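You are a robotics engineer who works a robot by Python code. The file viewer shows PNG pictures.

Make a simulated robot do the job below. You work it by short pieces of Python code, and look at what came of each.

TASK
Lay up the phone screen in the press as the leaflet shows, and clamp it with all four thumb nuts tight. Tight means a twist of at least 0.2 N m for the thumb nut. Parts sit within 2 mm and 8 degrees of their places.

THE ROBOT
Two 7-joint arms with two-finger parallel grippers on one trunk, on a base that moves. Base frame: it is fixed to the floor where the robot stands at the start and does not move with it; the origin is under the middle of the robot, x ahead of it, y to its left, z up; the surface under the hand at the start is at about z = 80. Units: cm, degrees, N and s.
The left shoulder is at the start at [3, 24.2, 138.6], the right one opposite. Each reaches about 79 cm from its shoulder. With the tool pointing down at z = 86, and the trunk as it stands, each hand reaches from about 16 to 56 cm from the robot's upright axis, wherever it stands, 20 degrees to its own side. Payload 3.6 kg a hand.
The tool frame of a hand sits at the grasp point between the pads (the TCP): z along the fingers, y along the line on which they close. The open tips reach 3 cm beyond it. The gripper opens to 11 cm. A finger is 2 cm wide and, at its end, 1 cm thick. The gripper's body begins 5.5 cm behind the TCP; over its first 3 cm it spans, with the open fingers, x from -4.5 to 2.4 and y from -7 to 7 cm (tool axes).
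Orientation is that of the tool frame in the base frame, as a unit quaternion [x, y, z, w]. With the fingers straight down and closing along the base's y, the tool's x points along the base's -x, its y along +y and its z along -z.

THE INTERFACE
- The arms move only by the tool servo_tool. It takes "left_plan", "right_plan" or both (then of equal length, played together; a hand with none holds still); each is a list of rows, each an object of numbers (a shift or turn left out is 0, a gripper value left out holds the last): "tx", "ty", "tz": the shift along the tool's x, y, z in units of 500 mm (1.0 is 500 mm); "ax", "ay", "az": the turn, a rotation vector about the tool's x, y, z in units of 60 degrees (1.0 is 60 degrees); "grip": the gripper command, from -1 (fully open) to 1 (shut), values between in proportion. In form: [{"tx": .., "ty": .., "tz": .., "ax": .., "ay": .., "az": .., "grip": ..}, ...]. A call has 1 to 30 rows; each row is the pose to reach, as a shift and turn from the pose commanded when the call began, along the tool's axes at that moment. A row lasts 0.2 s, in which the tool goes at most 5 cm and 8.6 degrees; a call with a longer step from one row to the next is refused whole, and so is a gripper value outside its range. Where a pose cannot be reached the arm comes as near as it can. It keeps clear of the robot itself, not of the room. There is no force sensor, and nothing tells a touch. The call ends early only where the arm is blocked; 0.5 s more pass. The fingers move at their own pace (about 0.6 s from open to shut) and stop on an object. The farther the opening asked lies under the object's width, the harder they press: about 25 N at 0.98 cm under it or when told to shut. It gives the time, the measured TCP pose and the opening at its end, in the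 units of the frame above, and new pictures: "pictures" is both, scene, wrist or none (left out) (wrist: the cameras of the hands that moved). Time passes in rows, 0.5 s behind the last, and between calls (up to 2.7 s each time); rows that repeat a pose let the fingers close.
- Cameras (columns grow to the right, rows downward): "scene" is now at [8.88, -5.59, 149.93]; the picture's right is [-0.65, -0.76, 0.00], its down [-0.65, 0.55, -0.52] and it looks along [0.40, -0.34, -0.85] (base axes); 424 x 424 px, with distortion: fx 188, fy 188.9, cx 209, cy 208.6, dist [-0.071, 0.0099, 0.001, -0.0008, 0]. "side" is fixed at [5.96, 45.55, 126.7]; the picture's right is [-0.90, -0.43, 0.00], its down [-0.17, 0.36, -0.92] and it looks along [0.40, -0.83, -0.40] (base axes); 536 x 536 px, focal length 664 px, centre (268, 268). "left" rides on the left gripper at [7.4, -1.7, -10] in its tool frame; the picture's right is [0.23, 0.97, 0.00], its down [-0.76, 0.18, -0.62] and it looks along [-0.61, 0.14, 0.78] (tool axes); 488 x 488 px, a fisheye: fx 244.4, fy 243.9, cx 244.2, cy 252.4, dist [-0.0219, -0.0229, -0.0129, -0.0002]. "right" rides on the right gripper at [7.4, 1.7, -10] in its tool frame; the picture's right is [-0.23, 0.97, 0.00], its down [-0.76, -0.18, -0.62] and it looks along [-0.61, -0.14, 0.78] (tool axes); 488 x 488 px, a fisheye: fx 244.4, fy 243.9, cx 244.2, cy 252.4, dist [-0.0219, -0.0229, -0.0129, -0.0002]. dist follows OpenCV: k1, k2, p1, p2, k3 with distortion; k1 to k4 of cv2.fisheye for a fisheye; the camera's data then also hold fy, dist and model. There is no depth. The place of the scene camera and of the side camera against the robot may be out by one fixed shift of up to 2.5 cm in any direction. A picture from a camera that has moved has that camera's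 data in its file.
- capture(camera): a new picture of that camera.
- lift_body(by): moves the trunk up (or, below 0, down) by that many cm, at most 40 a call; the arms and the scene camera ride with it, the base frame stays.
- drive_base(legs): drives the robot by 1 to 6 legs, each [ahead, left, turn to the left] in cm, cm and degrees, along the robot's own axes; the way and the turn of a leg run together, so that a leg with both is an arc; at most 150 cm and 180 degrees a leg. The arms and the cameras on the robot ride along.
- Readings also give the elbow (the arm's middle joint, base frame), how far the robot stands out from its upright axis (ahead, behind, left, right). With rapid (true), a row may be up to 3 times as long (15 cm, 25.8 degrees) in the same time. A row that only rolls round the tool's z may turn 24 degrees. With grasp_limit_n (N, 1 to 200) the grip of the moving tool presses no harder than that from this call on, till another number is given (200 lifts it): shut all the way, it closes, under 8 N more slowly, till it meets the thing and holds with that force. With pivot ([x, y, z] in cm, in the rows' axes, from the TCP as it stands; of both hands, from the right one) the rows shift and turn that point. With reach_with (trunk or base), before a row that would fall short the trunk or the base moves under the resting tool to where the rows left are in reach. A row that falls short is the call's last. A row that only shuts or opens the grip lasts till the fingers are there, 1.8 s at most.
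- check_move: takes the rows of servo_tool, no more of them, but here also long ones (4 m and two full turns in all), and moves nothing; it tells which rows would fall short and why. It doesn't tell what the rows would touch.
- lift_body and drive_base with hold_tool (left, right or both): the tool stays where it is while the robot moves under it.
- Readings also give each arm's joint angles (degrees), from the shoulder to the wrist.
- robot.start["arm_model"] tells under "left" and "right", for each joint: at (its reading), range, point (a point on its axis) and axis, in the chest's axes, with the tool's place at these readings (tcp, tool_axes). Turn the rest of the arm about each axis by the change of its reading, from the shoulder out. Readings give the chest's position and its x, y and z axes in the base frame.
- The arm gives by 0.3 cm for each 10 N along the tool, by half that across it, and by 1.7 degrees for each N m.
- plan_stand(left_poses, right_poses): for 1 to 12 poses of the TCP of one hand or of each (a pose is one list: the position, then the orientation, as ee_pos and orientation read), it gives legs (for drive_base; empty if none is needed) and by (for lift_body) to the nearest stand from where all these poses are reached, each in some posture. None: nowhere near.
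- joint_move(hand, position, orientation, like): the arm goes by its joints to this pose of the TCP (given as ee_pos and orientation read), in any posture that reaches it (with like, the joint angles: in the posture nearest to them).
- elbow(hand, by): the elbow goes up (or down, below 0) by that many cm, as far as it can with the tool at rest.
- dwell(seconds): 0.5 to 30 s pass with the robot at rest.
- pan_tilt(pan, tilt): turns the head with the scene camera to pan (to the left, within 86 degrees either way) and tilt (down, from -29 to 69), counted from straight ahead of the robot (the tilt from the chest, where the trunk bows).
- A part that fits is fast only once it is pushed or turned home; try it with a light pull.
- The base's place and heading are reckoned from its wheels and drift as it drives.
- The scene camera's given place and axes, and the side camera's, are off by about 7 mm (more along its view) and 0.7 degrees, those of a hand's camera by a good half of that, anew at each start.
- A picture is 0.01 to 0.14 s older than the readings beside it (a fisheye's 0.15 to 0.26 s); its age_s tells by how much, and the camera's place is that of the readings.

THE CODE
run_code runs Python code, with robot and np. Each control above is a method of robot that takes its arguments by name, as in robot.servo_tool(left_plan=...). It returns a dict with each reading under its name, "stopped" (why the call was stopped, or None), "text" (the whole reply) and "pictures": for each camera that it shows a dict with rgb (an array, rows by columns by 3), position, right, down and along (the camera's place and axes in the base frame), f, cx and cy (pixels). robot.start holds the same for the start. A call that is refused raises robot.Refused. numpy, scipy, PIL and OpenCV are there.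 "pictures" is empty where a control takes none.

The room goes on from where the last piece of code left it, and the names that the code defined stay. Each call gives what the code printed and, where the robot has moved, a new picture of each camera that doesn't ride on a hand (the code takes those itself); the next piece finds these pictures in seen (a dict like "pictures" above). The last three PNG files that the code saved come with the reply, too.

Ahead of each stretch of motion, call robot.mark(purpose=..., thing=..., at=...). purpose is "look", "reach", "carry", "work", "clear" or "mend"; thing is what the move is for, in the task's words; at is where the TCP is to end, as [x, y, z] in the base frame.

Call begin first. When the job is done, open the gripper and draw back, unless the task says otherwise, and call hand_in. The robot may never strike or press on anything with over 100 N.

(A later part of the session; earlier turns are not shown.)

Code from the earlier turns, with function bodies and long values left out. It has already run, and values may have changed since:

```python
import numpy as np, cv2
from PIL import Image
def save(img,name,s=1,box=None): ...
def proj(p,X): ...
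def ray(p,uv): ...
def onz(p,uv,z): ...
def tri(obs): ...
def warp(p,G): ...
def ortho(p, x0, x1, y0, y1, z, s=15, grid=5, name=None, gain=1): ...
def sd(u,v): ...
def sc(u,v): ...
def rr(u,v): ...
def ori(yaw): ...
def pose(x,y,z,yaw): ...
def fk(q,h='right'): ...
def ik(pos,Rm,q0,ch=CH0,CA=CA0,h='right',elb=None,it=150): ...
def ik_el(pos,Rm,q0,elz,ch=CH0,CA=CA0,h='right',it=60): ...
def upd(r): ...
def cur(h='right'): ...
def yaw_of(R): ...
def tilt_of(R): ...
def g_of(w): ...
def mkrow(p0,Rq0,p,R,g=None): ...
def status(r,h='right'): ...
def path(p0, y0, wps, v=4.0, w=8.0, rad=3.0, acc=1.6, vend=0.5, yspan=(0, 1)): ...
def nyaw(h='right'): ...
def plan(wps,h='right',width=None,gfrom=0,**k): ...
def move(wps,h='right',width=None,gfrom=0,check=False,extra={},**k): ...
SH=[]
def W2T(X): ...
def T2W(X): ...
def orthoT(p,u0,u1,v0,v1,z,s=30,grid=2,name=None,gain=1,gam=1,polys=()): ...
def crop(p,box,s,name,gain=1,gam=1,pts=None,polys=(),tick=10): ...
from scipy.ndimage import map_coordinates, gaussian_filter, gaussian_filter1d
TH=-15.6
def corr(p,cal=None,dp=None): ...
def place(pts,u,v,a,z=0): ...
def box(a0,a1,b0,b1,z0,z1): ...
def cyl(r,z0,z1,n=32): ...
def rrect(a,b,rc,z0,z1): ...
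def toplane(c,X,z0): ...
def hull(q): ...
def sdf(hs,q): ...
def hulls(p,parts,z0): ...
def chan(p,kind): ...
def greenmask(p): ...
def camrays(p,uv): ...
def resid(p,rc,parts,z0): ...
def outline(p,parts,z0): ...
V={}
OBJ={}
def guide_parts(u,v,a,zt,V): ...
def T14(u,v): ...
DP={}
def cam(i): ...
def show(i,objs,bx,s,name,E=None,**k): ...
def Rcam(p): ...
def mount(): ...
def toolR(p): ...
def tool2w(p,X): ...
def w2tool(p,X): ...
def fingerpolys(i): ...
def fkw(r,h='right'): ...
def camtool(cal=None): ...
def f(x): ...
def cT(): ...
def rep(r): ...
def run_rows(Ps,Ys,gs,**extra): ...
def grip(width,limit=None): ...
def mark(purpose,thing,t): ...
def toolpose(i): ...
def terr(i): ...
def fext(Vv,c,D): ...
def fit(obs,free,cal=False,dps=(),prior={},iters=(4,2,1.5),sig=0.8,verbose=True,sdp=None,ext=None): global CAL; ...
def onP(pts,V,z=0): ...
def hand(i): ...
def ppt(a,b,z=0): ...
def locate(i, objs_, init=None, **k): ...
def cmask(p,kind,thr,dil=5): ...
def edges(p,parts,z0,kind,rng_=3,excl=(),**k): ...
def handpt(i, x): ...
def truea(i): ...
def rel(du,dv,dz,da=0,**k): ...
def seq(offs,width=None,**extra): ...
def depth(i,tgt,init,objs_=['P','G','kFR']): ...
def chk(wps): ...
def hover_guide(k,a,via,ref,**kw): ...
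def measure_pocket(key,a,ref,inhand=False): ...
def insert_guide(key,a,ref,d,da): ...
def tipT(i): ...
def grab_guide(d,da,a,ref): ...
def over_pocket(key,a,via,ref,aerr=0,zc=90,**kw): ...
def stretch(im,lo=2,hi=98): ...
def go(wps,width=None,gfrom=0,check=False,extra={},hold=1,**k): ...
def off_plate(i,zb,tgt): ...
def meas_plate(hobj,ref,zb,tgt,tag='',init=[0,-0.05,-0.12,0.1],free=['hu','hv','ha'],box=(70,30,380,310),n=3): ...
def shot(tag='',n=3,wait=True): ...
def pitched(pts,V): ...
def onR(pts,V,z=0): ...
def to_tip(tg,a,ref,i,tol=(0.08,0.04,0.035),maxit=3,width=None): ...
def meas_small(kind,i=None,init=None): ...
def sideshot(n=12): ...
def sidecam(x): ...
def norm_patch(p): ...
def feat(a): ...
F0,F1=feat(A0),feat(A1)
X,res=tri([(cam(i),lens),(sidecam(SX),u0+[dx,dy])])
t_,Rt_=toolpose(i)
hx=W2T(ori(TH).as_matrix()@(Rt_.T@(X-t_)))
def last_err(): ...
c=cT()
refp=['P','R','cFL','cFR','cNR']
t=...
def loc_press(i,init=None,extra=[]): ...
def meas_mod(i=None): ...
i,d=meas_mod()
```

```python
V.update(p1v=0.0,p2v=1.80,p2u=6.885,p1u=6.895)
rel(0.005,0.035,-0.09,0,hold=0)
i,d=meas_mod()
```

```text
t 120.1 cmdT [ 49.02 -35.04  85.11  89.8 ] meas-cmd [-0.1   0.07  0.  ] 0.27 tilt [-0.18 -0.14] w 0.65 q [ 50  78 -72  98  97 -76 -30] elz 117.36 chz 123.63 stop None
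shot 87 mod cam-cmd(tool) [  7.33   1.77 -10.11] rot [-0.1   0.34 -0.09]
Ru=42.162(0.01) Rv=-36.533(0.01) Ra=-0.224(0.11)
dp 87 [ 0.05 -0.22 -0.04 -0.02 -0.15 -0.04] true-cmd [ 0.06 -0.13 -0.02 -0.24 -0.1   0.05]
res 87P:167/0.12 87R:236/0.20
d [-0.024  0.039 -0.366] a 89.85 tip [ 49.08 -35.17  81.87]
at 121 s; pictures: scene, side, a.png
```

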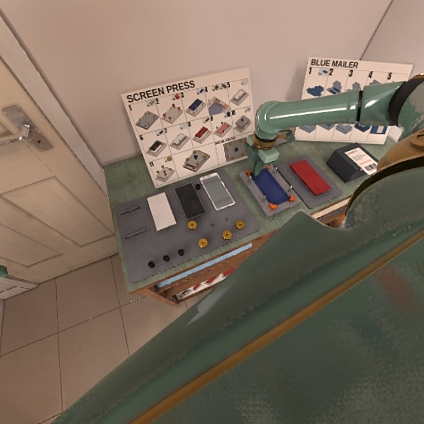

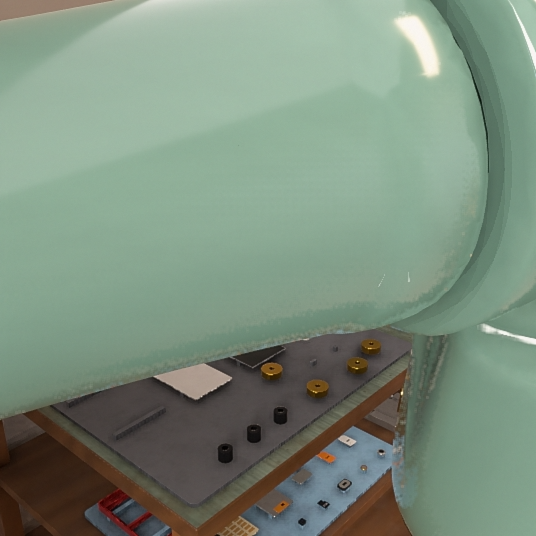

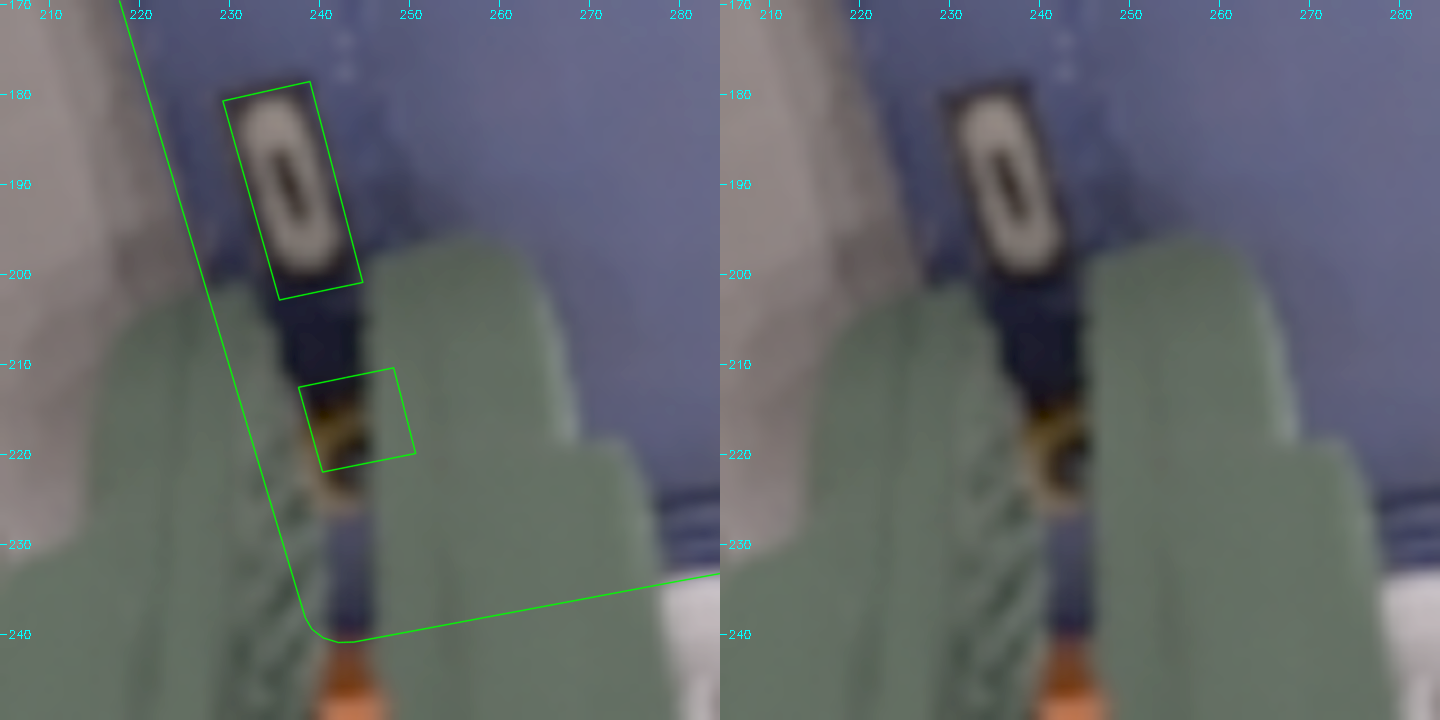

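```python
rel(-0.02,0.035,0.02,0,hold=0)
i,d=meas_mod()
if np.abs(d[:2]).max()<0.03:
    mark('clear','camera module',[49,-35,87]);grip(1.3)
    i,d=meas_mod()
```

```text
t 120.9 cmdT [ 49.   -35.    85.13  89.8 ] meas-cmd [-0.08  0.03 -0.03] 0.11 tilt [-0.11 -0.23] w 0.65 q [ 49  78 -72  98  97 -76 -30] elz 117.36 chz 123.63 stop None
shot 88 mod cam-cmd(tool) [  7.36   1.75 -10.09] rot [-0.09  0.34 -0.09]
Ru=42.163(0.01) Rv=-36.532(0.01) Ra=-0.255(0.11)
dp 88 [ 0.04 -0.21 -0.05 -0.02 -0.15 -0.04] true-cmd [ 0.08 -0.17 -0.05 -0.25 -0.1   0.05]
res 88P:166/0.11 88R:232/0.18
d [-0.022  0.037 -0.365] a 89.85 tip [ 49.08 -35.17  81.87]
at 121 s; pictures: scene, side, a.png
```

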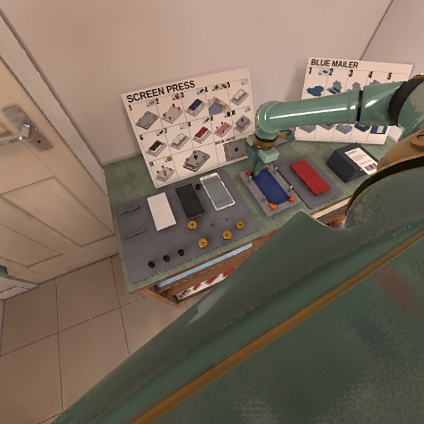

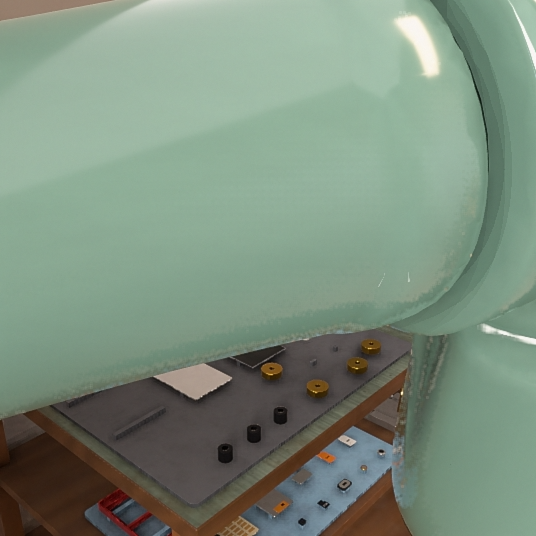

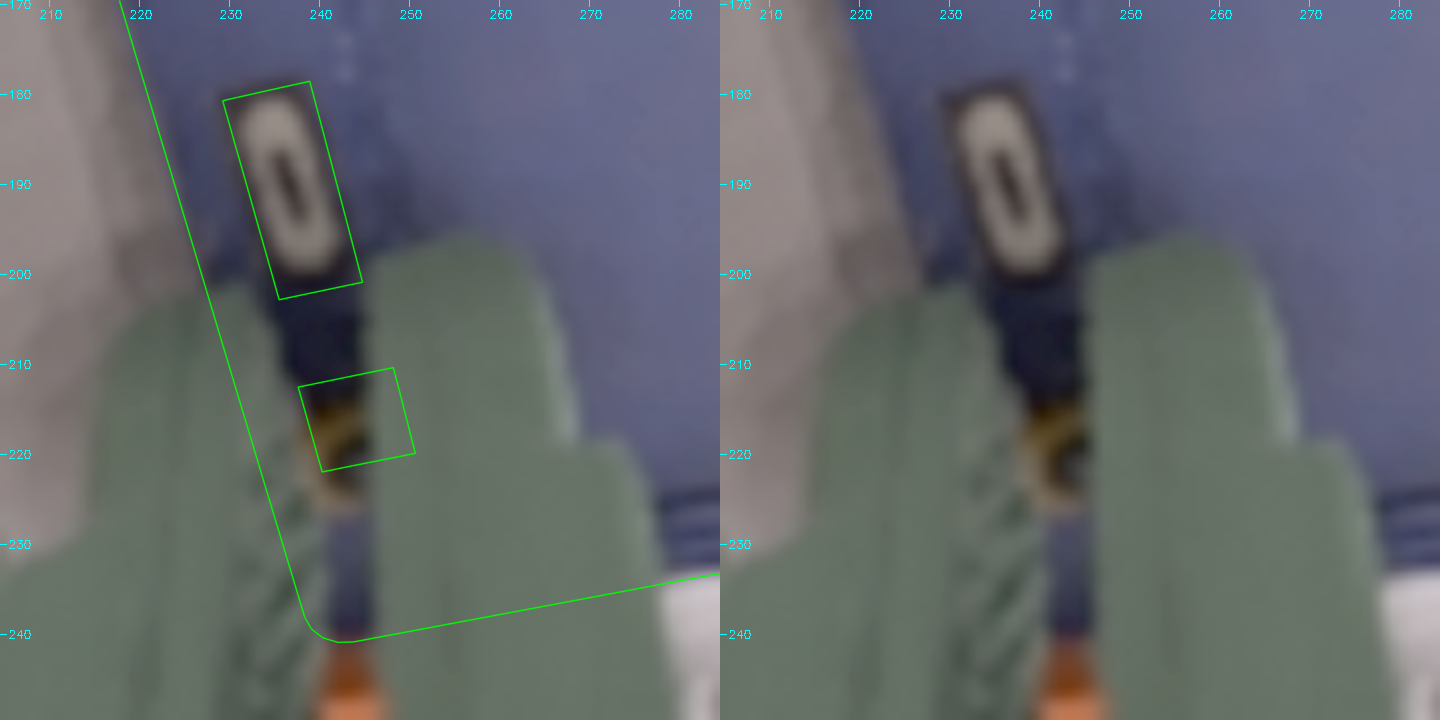

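```python
rel(0.02,-0.025,0.08,0,hold=0)
i,d=meas_mod()
if np.abs(d[:2]).max()<0.03:
    mark('clear','camera module',[49,-35,87]);grip(1.3)
    i,d=meas_mod()
```

```text
t 121.8 cmdT [ 49.02 -35.03  85.21  89.8 ] meas-cmd [-0.09  0.08 -0.1 ] 0.11 tilt [-0.09 -0.07] w 0.66 q [ 49  78 -72  99  97 -76 -30] elz 117.41 chz 123.63 stop None
shot 89 mod cam-cmd(tool) [ 7.3   1.9  -9.98] rot [-0.07  0.1  -0.2 ]
Ru=42.098(0.01) Rv=-36.556(0.01) Ra=-0.183(0.11)
dp 89 [-0.01 -0.16 -0.11  0.   -0.27 -0.05] true-cmd [-0.03 -0.16 -0.13 -0.07 -0.09  0.08]
res 89P:168/0.11 89R:232/0.21
d [ 0.002  0.044 -0.365] a 89.88 tip [ 48.99 -35.19  81.87]
at 122 s; pictures: scene, side, a.png
```

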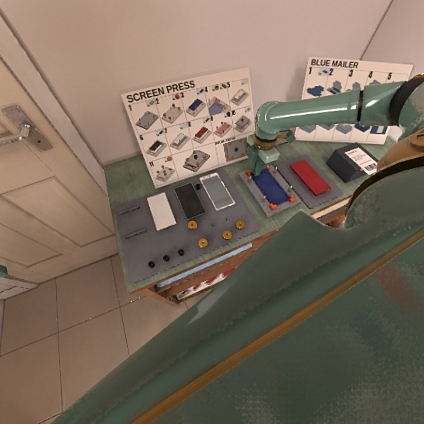

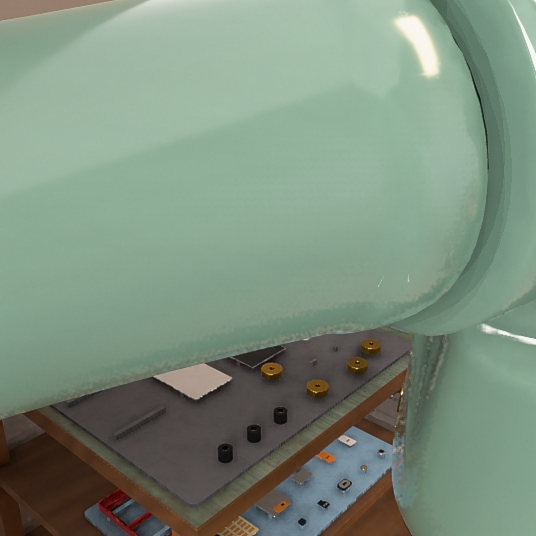

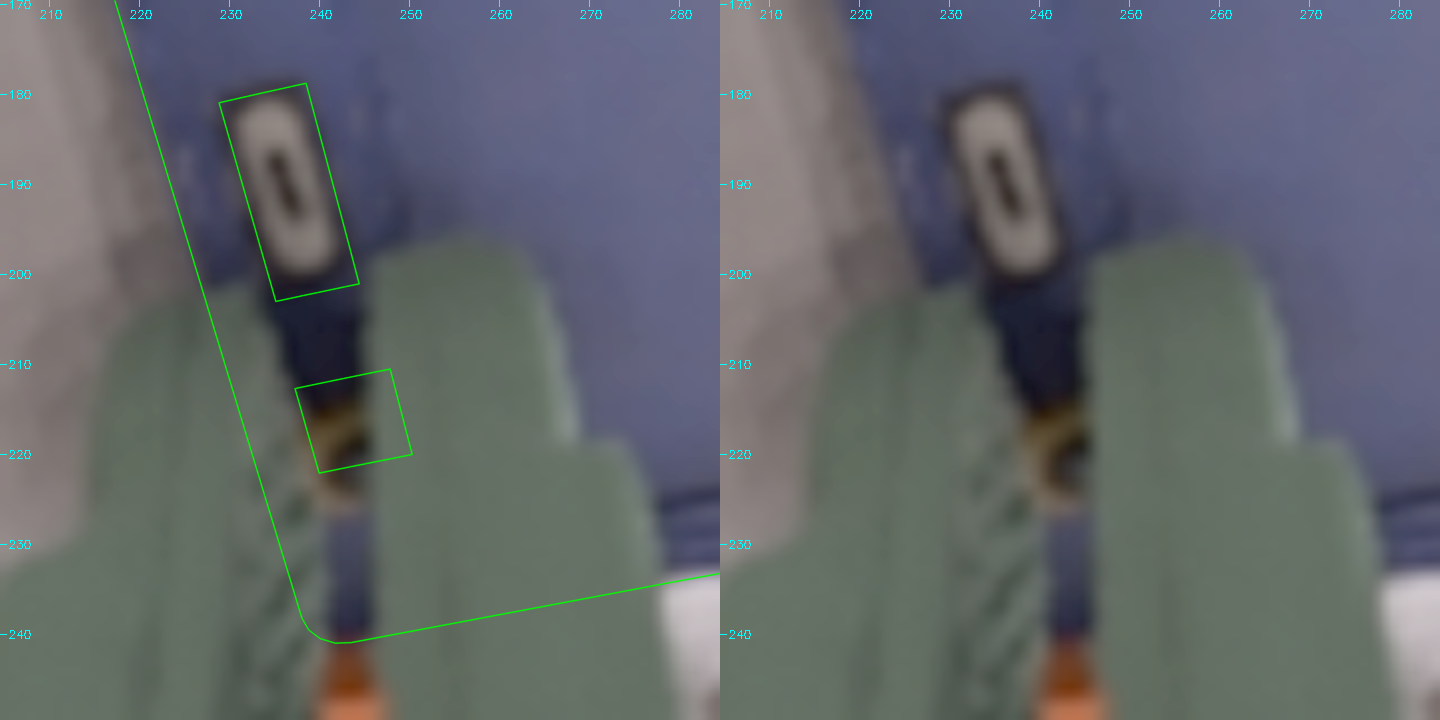

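```python
seq([[0,0,0.1],[0.0,0.02,0.1]])
i,d=meas_mod()
if np.abs(d[:2]).max()<0.03 and tipT(i)[2]>81.895:
    mark('clear','camera module',[49,-35,87]);grip(1.3)
    i,d=meas_mod()
```

```text
t 122.8 cmdT [ 49.02 -35.01  85.31  89.8 ] meas-cmd [-0.09  0.04 -0.16] 0.11 tilt [-0.18 -0.14] w 0.65 q [ 49  78 -72  99  97 -76 -30] elz 117.41 chz 123.62 stop None
shot 90 mod cam-cmd(tool) [ 7.36  1.75 -9.87] rot [-0.12  0.21 -0.05]
Ru=42.089(0.01) Rv=-36.562(0.01) Ra=-0.213(0.11)
dp 90 [ 0.01 -0.16  0.02 -0.11 -0.17  0.03] true-cmd [-0.   -0.19 -0.17 -0.15 -0.03  0.06]
res 90P:169/0.12 90R:232/0.20
d [-0.034  0.043 -0.418] a 89.86 tip [ 49.01 -35.2   81.92]
at 123 s; pictures: scene, side, a.png
```

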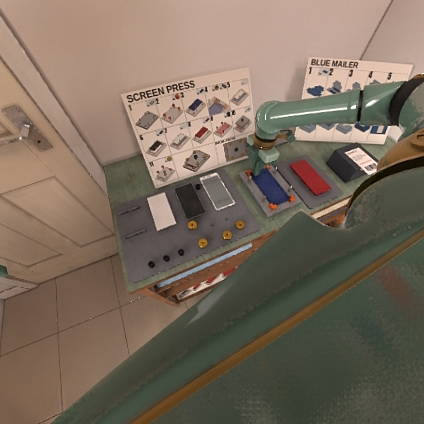

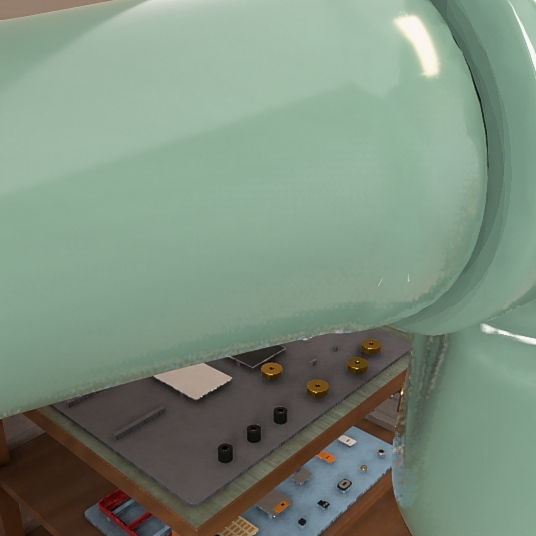

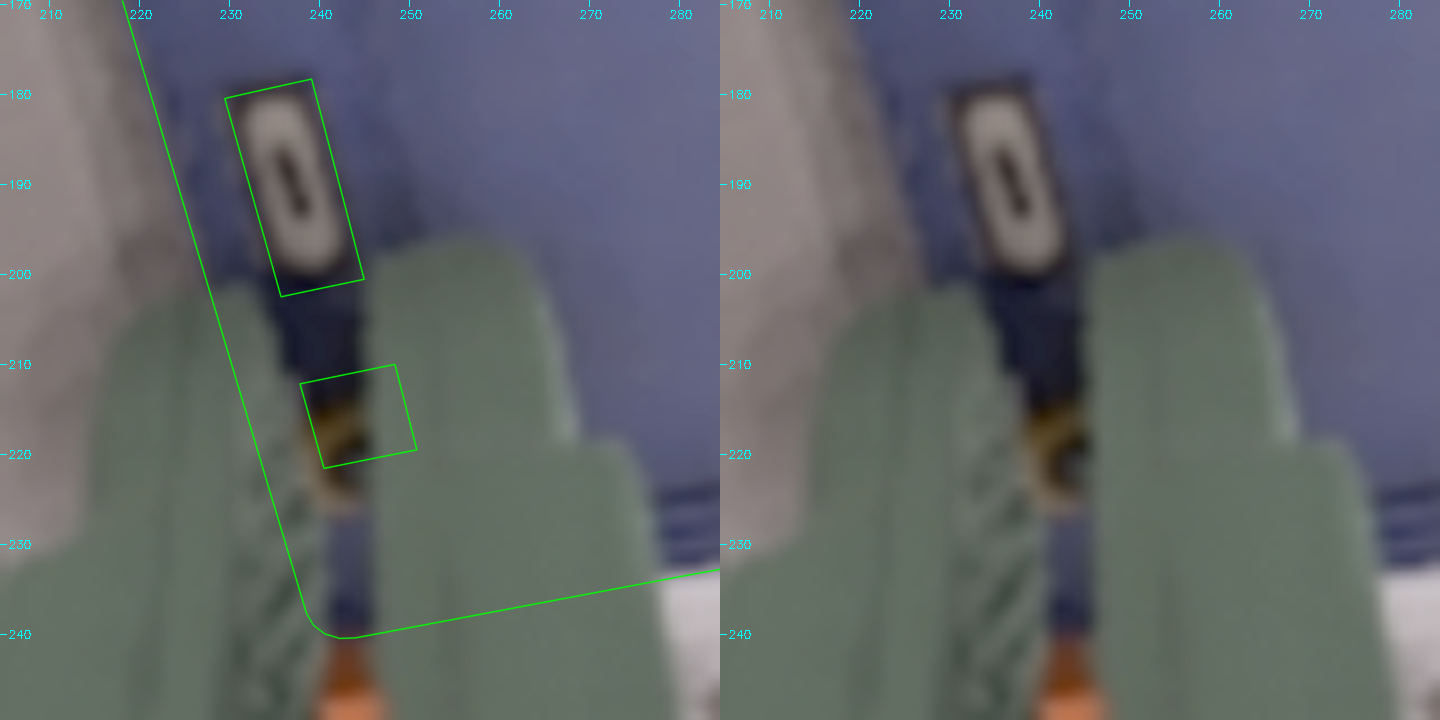

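```python
seq([[-0.025,0.035,0.0]])
i,d=meas_mod()
if abs(d[0]+0.008)<0.028 and abs(d[1]-0.008)<0.028 and tipT(i)[2]>81.885:
    mark('clear','camera module',[49,-35,87]);grip(1.3)
    i,d=meas_mod()
```

```text
t 123.6 cmdT [ 48.99 -34.97  85.31  89.8 ] meas-cmd [-0.05  0.03 -0.15] 0.27 tilt [-0.18 -0.14] w 0.65 q [ 49  78 -72  99  97 -76 -30] elz 117.41 chz 123.63 stop None
shot 91 mod cam-cmd(tool) [ 7.4   1.72 -9.87] rot [-0.12  0.21 -0.05]
Ru=42.089(0.01) Rv=-36.563(0.01) Ra=-0.242(0.11)
dp 91 [ 0.02 -0.17  0.01 -0.11 -0.17  0.04] true-cmd [ 0.03 -0.22 -0.17 -0.14 -0.04  0.06]
res 91P:167/0.11 91R:228/0.21
d [-0.037  0.033 -0.421] a 89.86 tip [ 49.02 -35.2   81.93]
at 124 s; pictures: scene, side, a.png
```

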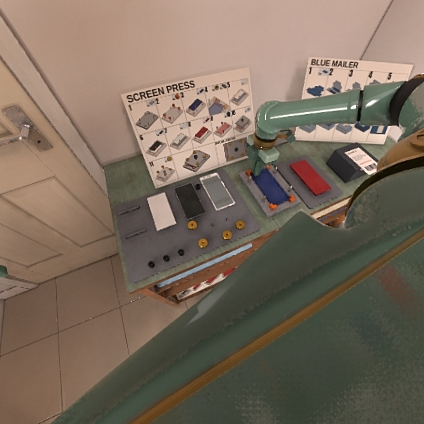

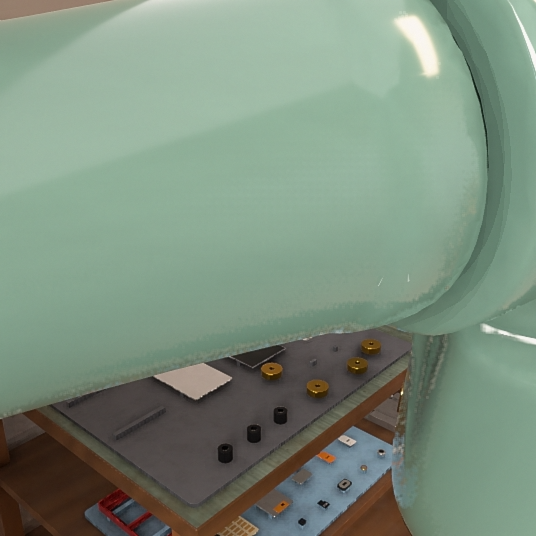

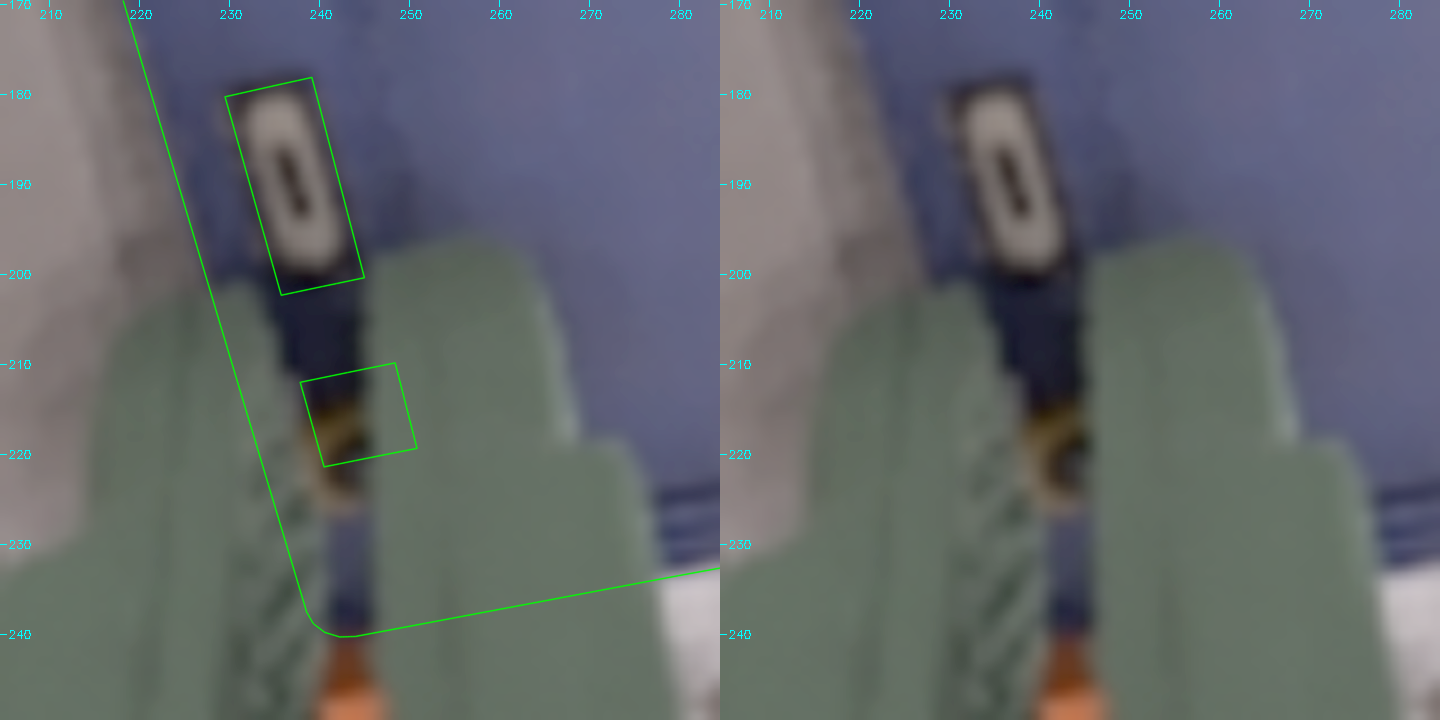

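```python
seq([[-0.025,0.02,-0.02]])
i,d=meas_mod()
if abs(d[0]+0.005)<0.034 and abs(d[1]-0.008)<0.034 and tipT(i)[2]>81.88:
    mark('clear','camera module',[49,-35,87]);grip(1.3)
    i,d=meas_mod()
```

```text
t 124.4 cmdT [ 48.97 -34.95  85.29  89.8 ] meas-cmd [-0.02 -0.   -0.13] 0.27 tilt [-0.18 -0.14] w 0.65 q [ 49  78 -72  99  97 -76 -30] elz 117.41 chz 123.63 stop None
shot 92 mod cam-cmd(tool) [ 7.42  1.7  -9.89] rot [-0.12  0.21 -0.05]
Ru=42.089(0.01) Rv=-36.561(0.01) Ra=-0.234(0.11)
dp 92 [ 0.02 -0.16  0.   -0.11 -0.17  0.03] true-cmd [ 0.05 -0.25 -0.15 -0.14 -0.04  0.05]
res 92P:168/0.12 92R:232/0.20
d [-0.038  0.038 -0.419] a 89.85 tip [ 49.02 -35.2   81.92]
t 125.7 cmdT [ 48.97 -34.95  85.29  89.8 ] meas-cmd [-0.17 -0.   -0.2 ] 0.11 tilt [-0.18 -0.14] w 1.26 q [ 49  78 -72  99  97 -76 -30] elz 117.41 chz 123.63 stop None
shot 93 mod cam-cmd(tool) [ 7.37  1.72 -9.9 ] rot [-0.14  0.21 -0.04]
Ru=42.091(0.01) Rv=-36.563(0.01) Ra=-0.213(0.11)
dp 93 [ 0.03 -0.15  0.02 -0.1  -0.16  0.03] true-cmd [ 0.03 -0.19 -0.14 -0.15  0.01  0.06]
res 93P:173/0.10 93R:235/0.18
d [-0.01  -0.014 -0.428] a 89.86 tip [ 48.99 -35.15  81.93]
at 126 s; pictures: scene, side, a.png
```

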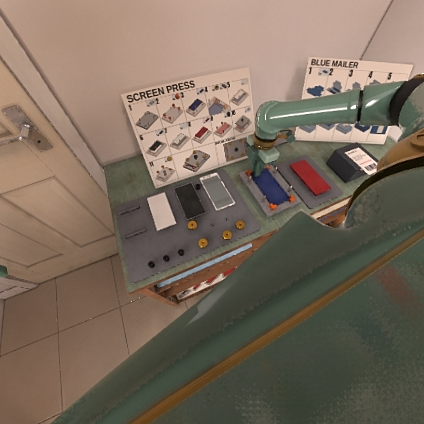

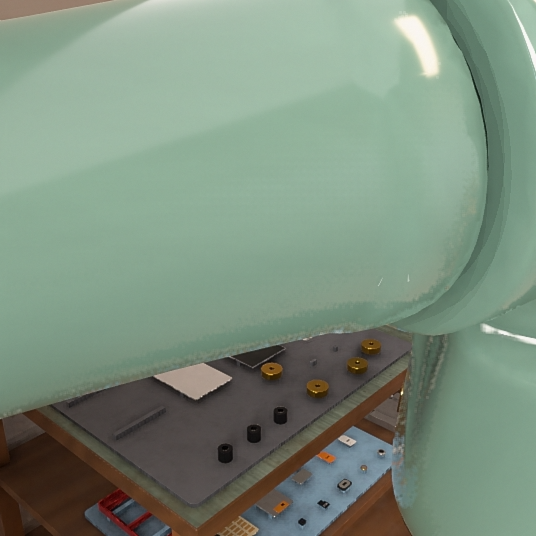

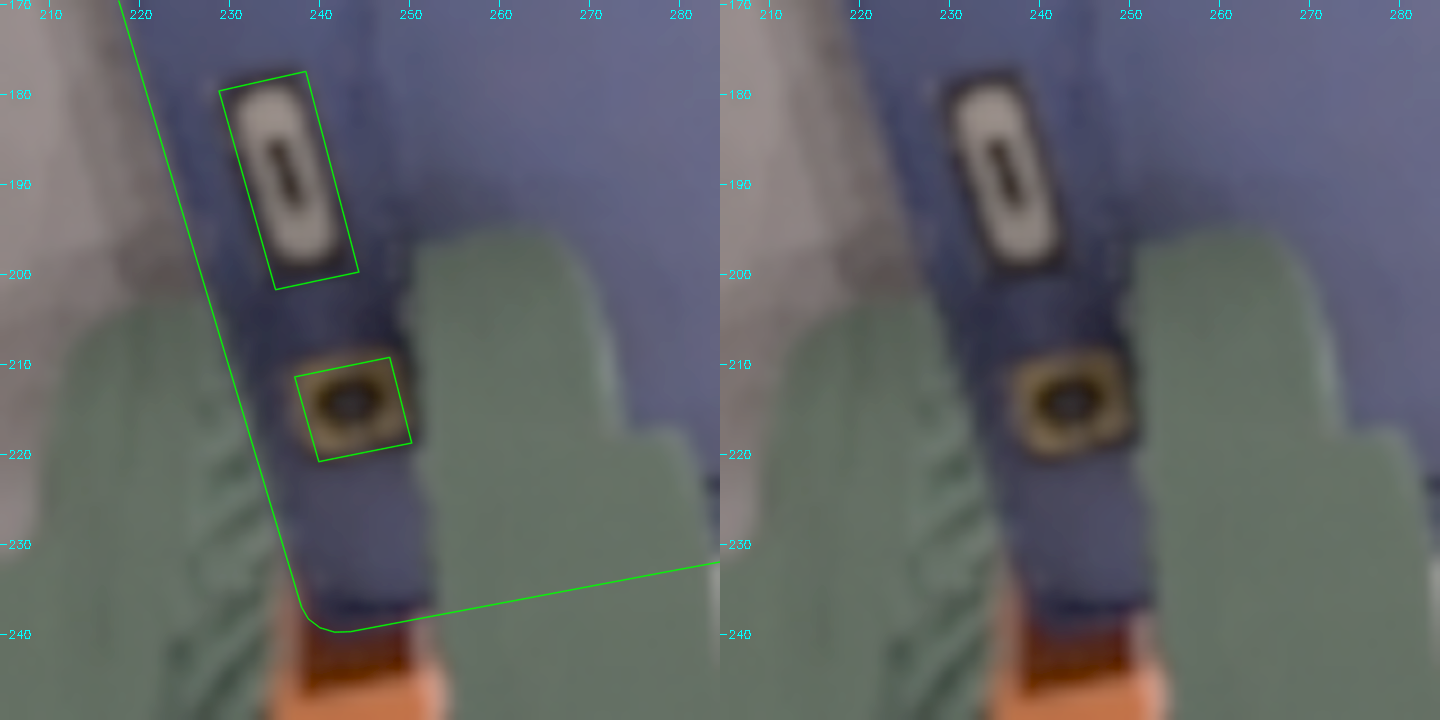

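```python
import matplotlib
iR90=i
def prof(j,pose,axis,rng1,rng2,z,n=400,ch=None):
    # mean brightness along one frame axis
    s=np.linspace(*rng1,n);o=np.linspace(*rng2,60);A,B=np.meshgrid(s,o,indexing='ij')
    pts=np.stack([A,B,np.zeros_like(A)],-1) if axis==0 else np.stack([B,A,np.zeros_like(A)],-1)
    X=T2W(place(pts.reshape(-1,3),pose[0],pose[1],pose[2],z));uv=proj(cam(j),X)
    im=np.array(SH[j]['rgb'],float).mean(2) if ch is None else chan(SH[j],ch)
    return s,map_coordinates(im,[uv[:,1],uv[:,0]],order=3).reshape(n,60).mean(1)
matplotlib.use('Agg');import matplotlib.pyplot as plt
F0=(48.345,10.318,-0.361);F1=(48.321,10.372,-0.419);R61=(42.099,-36.635,-0.352);R93=(V['Ru'],V['Rv'],V['Ra'])
views=[(45,F0,81.49),(47,F1,81.49),(61,R61,81.78),(93,R93,81.78),(35,F0,81.49)]
fig,ax=plt.subplots(2,2,figsize=(16,11))
for j,ps,z in views:
    c=W2T(cam(j)['position']);cl=place([[c[0]-ps[0],c[1]-ps[1],c[2]-z]],0,0,-ps[2])[0];lab='%d cam %s'%(j,np.round(cl,1))
    for a,(axis,r1,r2) in zip(ax.ravel(),[(0,(-8,-6.2),(-2,2)),(0,(5.2,8),(-2.8,-1.2)),(1,(2.4,4),(-5,-2)),(1,(-4,-2.4),(-5,-2))]):
        s,p=prof(j,ps,axis,r1,r2,z);a.plot(s,p/np.median(p),label=lab);a.grid(True);a.set_ylim(0.5,1.6)
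ax[0,0].legend();plt.tight_layout();plt.savefig('a.png',dpi=90)
```

```text
Traceback (most recent call last):
  File "code86", line 2, in <module>
    import matplotlib
ModuleNotFoundError: No module named 'matplotlib'
at 126 s; pictures: none, as the robot has not moved
```

```python
iR90=i
def prof(j,pose,axis,rng1,rng2,z,n=400,ch=None):
    s=np.linspace(*rng1,n);o=np.linspace(*rng2,60);A,B=np.meshgrid(s,o,indexing='ij')
    pts=np.stack([A,B,np.zeros_like(A)],-1) if axis==0 else np.stack([B,A,np.zeros_like(A)],-1)
    X=T2W(place(pts.reshape(-1,3),pose[0],pose[1],pose[2],z));uv=proj(cam(j),X)
    im=np.array(SH[j]['rgb'],float).mean(2) if ch is None else chan(SH[j],ch)
    return s,map_coordinates(im,[uv[:,1],uv[:,0]],order=3).reshape(n,60).mean(1)
COL=[(255,0,0),(0,160,0),(0,0,255),(200,0,200),(0,160,160),(0,0,0)]
def plot(curves,yl,w=760,h=480,labels=None):
    im=np.full((h,w,3),255,np.uint8);x0,x1=curves[0][0][[0,-1]]
    for x in np.arange(np.ceil(x0*10),x1*10)/10:
        u=int((x-x0)/(x1-x0)*w);cv2.line(im,(u,0),(u,h),(215,215,215),1)
        if round(x*10)%2==0:cv2.putText(im,'%.1f'%x,(u-14,h-5),0,0.4,(0,0,0),1)
    for k,(s,p) in enumerate(curves):
        cv2.polylines(im,[np.stack([(s-x0)/(x1-x0)*w,np.clip(h-(p-yl[0])/(yl[1]-yl[0])*h,-5,h+5)],1).astype(np.int32)],False,COL[k],2,cv2.LINE_AA)
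        if labels:cv2.putText(im,labels[k],(w-260,18+18*k),0,0.5,COL[k],1)
    return im
F0=(48.345,10.318,-0.361);F1=(48.321,10.372,-0.419);R61=(42.099,-36.635,-0.352);R93=(V['Ru'],V['Rv'],V['Ra'])
views=[(45,F0,81.49),(47,F1,81.49),(61,R61,81.78),(93,R93,81.78),(35,F0,81.49)];labs=[]
for j,ps,z in views:
    c=W2T(cam(j)['position']);labs.append('%d %s'%(j,np.round(place([[c[0]-ps[0],c[1]-ps[1],c[2]-z]],0,0,-ps[2])[0],1)))
pl=[]
for axis,r1,r2 in [(0,(-8,-6.2),(-2,2)),(0,(5.2,8),(-2.8,-1.2)),(1,(2.4,4),(-5,-2)),(1,(-4,-2.4),(-5,-2))]:
    cs=[prof(j,ps,axis,r1,r2,z) for j,ps,z in views];pl.append(plot([(s,p/np.median(p)) for s,p in cs],(0.55,1.5),labels=labs))
Image.fromarray(np.vstack([np.hstack(pl[:2]),np.hstack(pl[2:])])).save('a.png')
Gp=(V['Gu'],V['Gv'],V['Ga']);pl=[]
for axis,r1,r2 in [(0,(-8,-6.2),(-2,2)),(0,(5.2,8),(-2.8,-1.2)),(1,(2.4,4),(-5,2)),(1,(-4,-2.4),(-5,2))]:
    pl.append(plot([prof(j,Gp,axis,r1,r2,V['Gz']) for j in (6,20,8)],(40,255)))
Image.fromarray(np.vstack([np.hstack(pl[:2]),np.hstack(pl[2:])])).save('b.png')
```

```text
at 126 s; pictures: a.png, b.png
```

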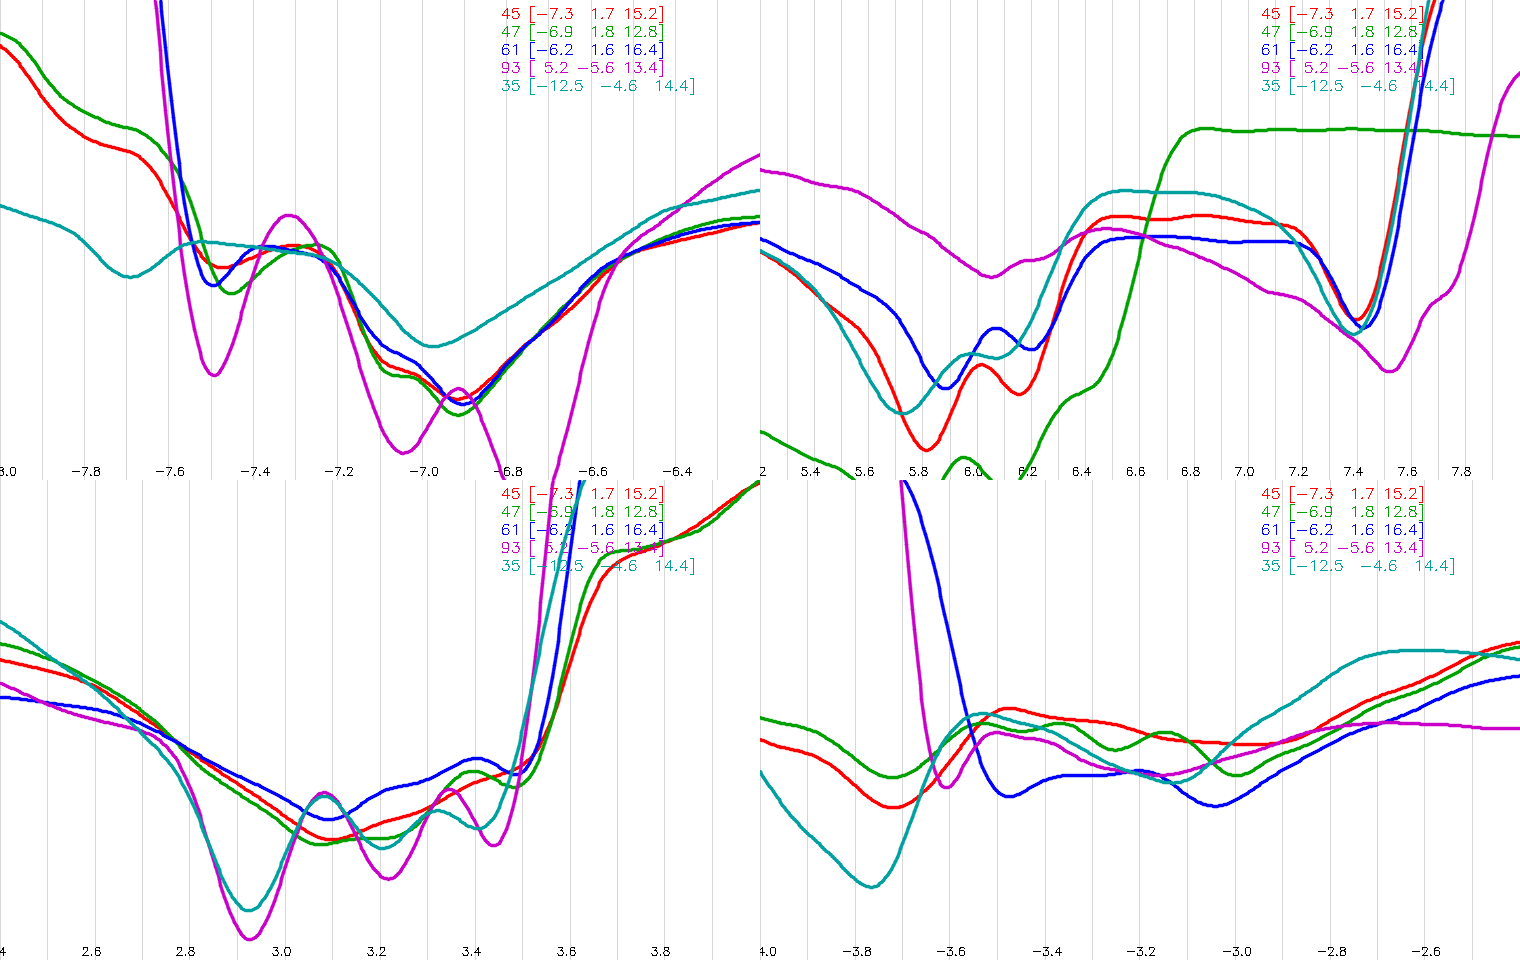

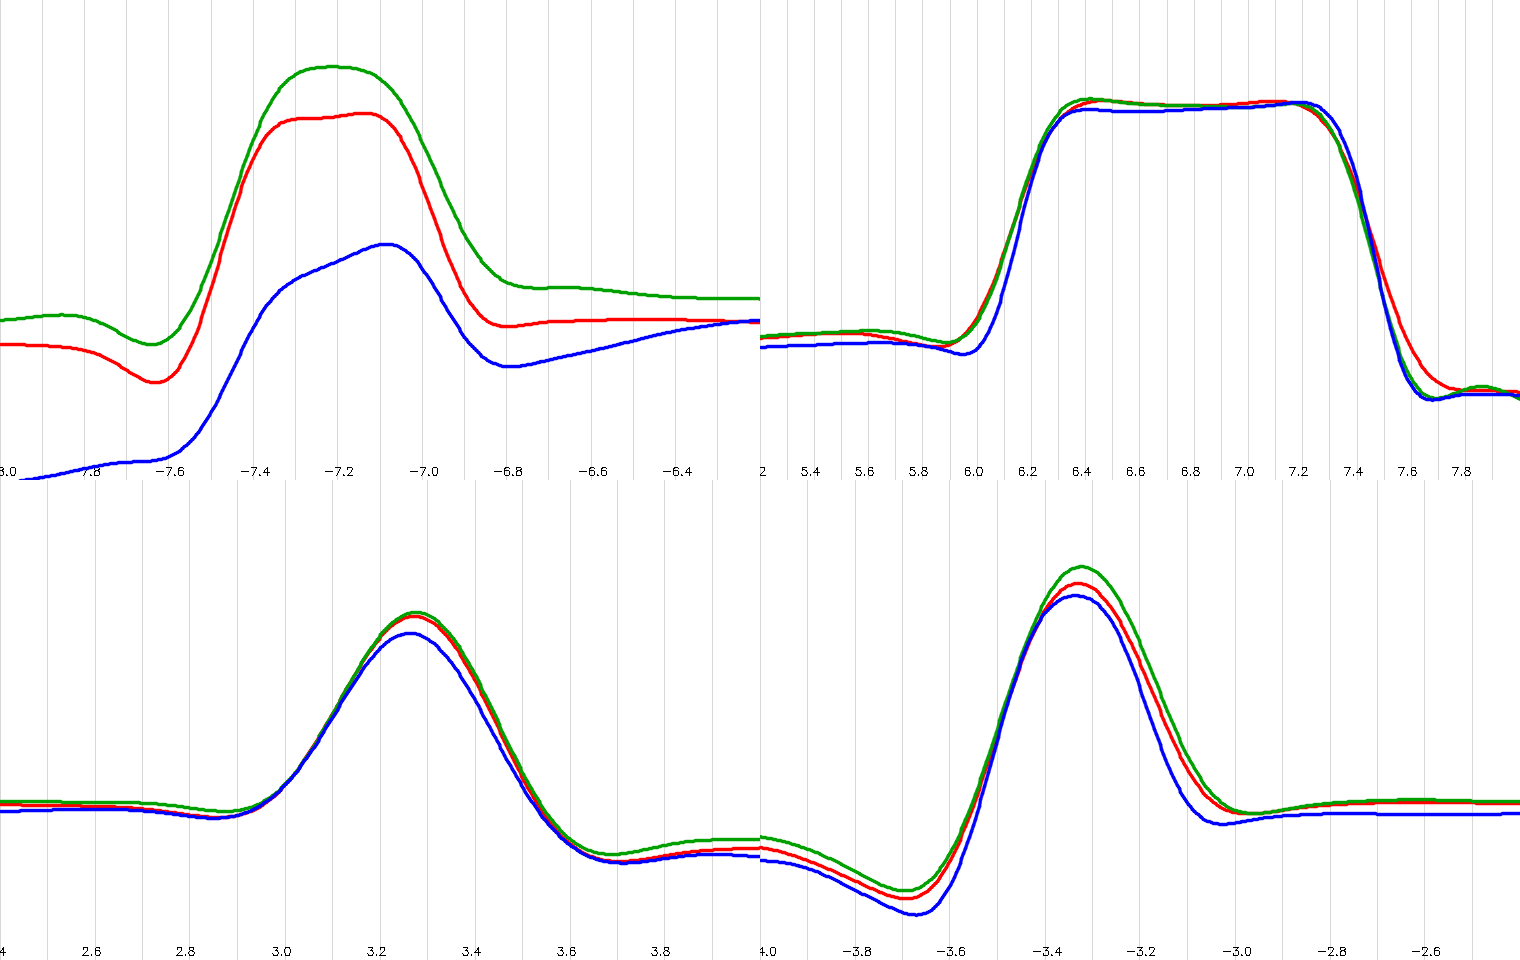

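```python
mark('reach','white backlight sheet',[V['wu'],V['wv'],84.2]);c=cT()
go([[c[0],c[1],87.6,0],[48.5,-30,88.3,45]],rad=1.5,v=3,hold=0,yspan=(0.2,1))
i=shot('small check',n=10);loc_press(i,[0.0,-0.1,-0.15,0.2])
t2=onR([[V['p2u'],V['p2v'],V['pz']]],V)[0];t1=onR([[V['p1u'],V['p1v'],V['pz']]],V)[0]
V.update(mu=t2[0],mv=t2[1],mlz=81.7,eu=t1[0],ev=t1[1],ez=81.7,ea=-0.3)
fit([(j,'ml') for j in (i,iR90)],['mu','mv','mlz'],iters=(2,1.2));fit([(j,'et') for j in (i,iR90)],['eu','ev','ez','ea'],iters=(2,1.2));print(t2,t1)
uv=np.round(proj(cam(i),T2W((t1+t2)/2))).astype(int);bx=(uv[0]-30,uv[1]-25,uv[0]+30,uv[1]+25)
Image.fromarray(np.hstack([show(i,['Rp1','Rp2'],bx,12,None,gam=0.7),crop(SH[i],bx,12,None,gam=0.7)])).save('a.png')
```

```text
t 128.0 cmdT [ 48.5 -30.   88.3  45. ] meas-cmd [ 0.06  0.   -0.11] 0.03 tilt [-0.36  0.02] w 1.26 q [ 58  76 -76 106  99 -84  27] elz 117.66 chz 123.45 stop None
shot 94 small check cam-cmd(tool) [ 7.32  1.76 -9.92] rot [-0.22  0.35 -0.14]
Ru=42.098(0.02) Rv=-36.591(0.01) Ra=-0.392(0.11)
dp 94 [-0.03 -0.08 -0.06 -0.04 -0.14 -0.01] true-cmd [ 0.02 -0.14 -0.19 -0.1   0.33  0.08]
res 94P:144/0.20 94R:205/0.16
mu=49.004(0.02) mv=-34.833(0.01) mlz=81.654(0.03)
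res 94ml:30/0.10 93ml:35/0.33
eu=48.999(0.01) ev=-36.644(0.01) ez=81.685(0.03) ea=0.611(1.34)
res 94et:53/0.12 93et:66/0.16
[ 48.99530527 -34.83821112  81.69650563] [ 48.99298836 -36.63823741  81.69650563]
at 128 s; pictures: scene, side, a.png
```

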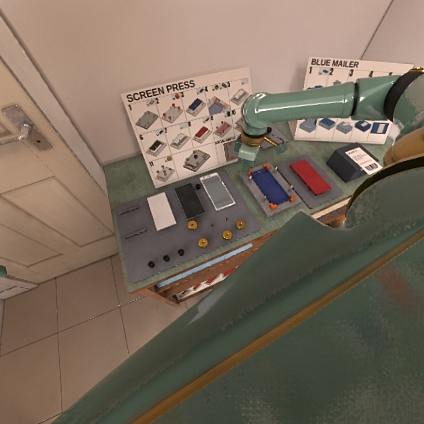

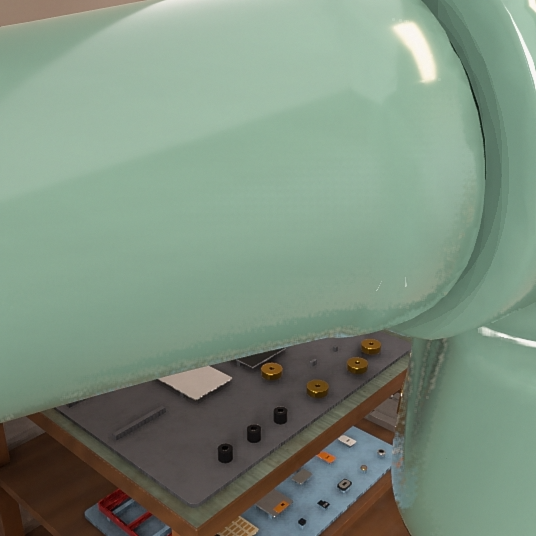

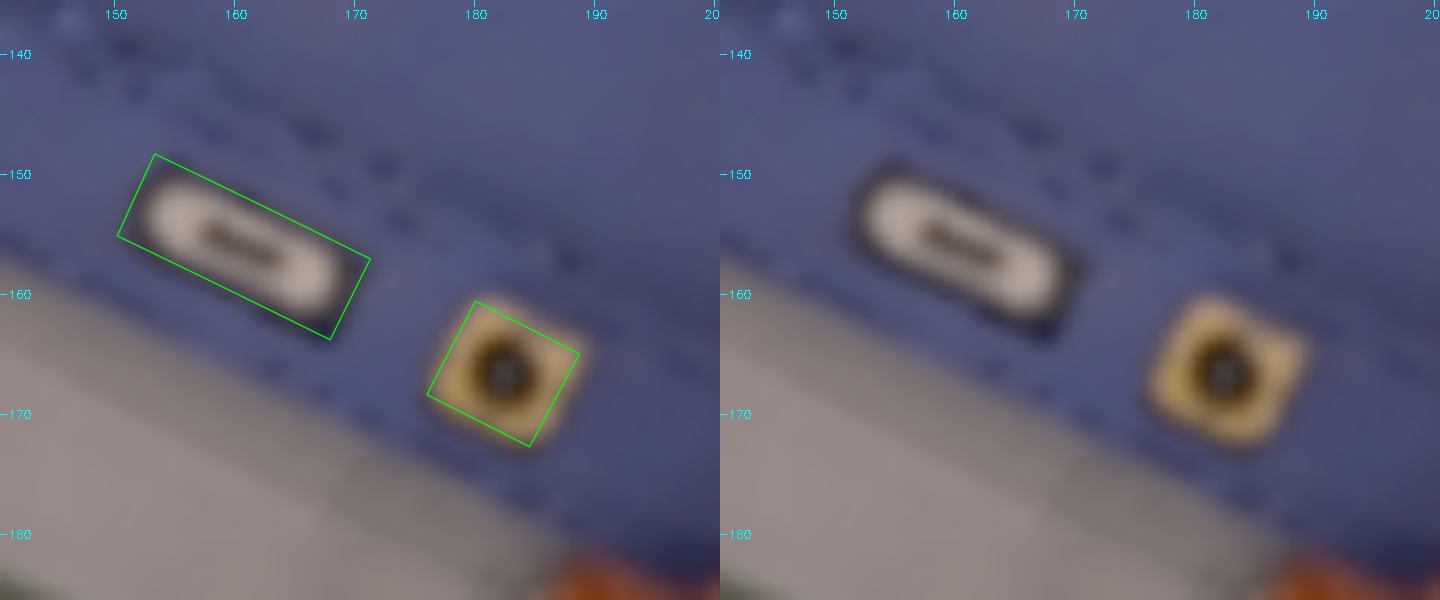

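```python
V.update(Lu=48.35,Lv=-9.15,La=-0.4,Lz=81.1,Ll=6.7,Lw=3.3)
OBJ['L']=(lambda V:[place(box(-V['Ll']+0.1,V['Ll']-0.1,-V['Lw']+0.1,V['Lw']-0.1,0,0),V['Lu'],V['Lv'],V['La'],V['Lz'])],81.1,'dark',{'step':3,'thr':0.015})
fit([(j,'L') for j in (0,1,2,3,4,6,20)],['Lu','Lv','La','Lz','Ll','Lw'],iters=(4,2,1.5))
go([[48.4,-12,88.3,0],[V['wu']+0.05,V['wv']+0.05,87.8,0],[V['wu']+0.05,V['wv']+0.05,85.4,-0.5]],rad=2.5,v=4,hold=0,width=7.4,yspan=(0,0.85))
i=shot('w hover',n=5);refw=['L','n0','s1','s2','w'];locate(i,refw,init=[-0.05,-0.05,-0.15,0.1])
fit([(i,'w')],['wu','wv','wa','wz'],iters=(2,1.5));print(tipT(i),truea(i))
show(i,refw,(20,10,470,310),3,'a.png',gam=0.8);
```

```text
Lu=48.249(0.01) Lv=-9.215(0.01) La=-0.306(0.09) Lz=81.095(0.01) Ll=6.615(0.01) Lw=3.219(0.01)
res 0L:43/0.28 1L:54/0.30 2L:64/0.16 3L:27/0.26 4L:163/0.17 6L:79/0.31 20L:63/0.32
t 131.0 cmdT [48.42  0.64 85.4  -0.5 ] meas-cmd [-0.16 -0.02 -0.22] 0.23 tilt [-0.31  0.27] w 7.38 q [ 66  28 -83  90  94 -99 108] elz 109.43 chz 123.45 stop None
shot 95 w hover cam-cmd(tool) [ 7.57  1.78 -9.87] rot [-0.15  0.27 -0.1 ]
dp 95 [-0.11 -0.06  0.08  0.08 -0.02 -0.08] true-cmd [-0.13 -0.01 -0.3   0.06  0.18  0.19]
res 95L:109/0.11 95n0:82/0.21 95w:203/0.12
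wu=48.368(0.01) wv=0.584(0.01) wa=-0.433(0.08) wz=81.076(0.01)
res 95w:203/0.10
[48.29186307  0.63133601 81.88764309] -0.31299737597527333
at 132 s; pictures: scene, side, a.png
```

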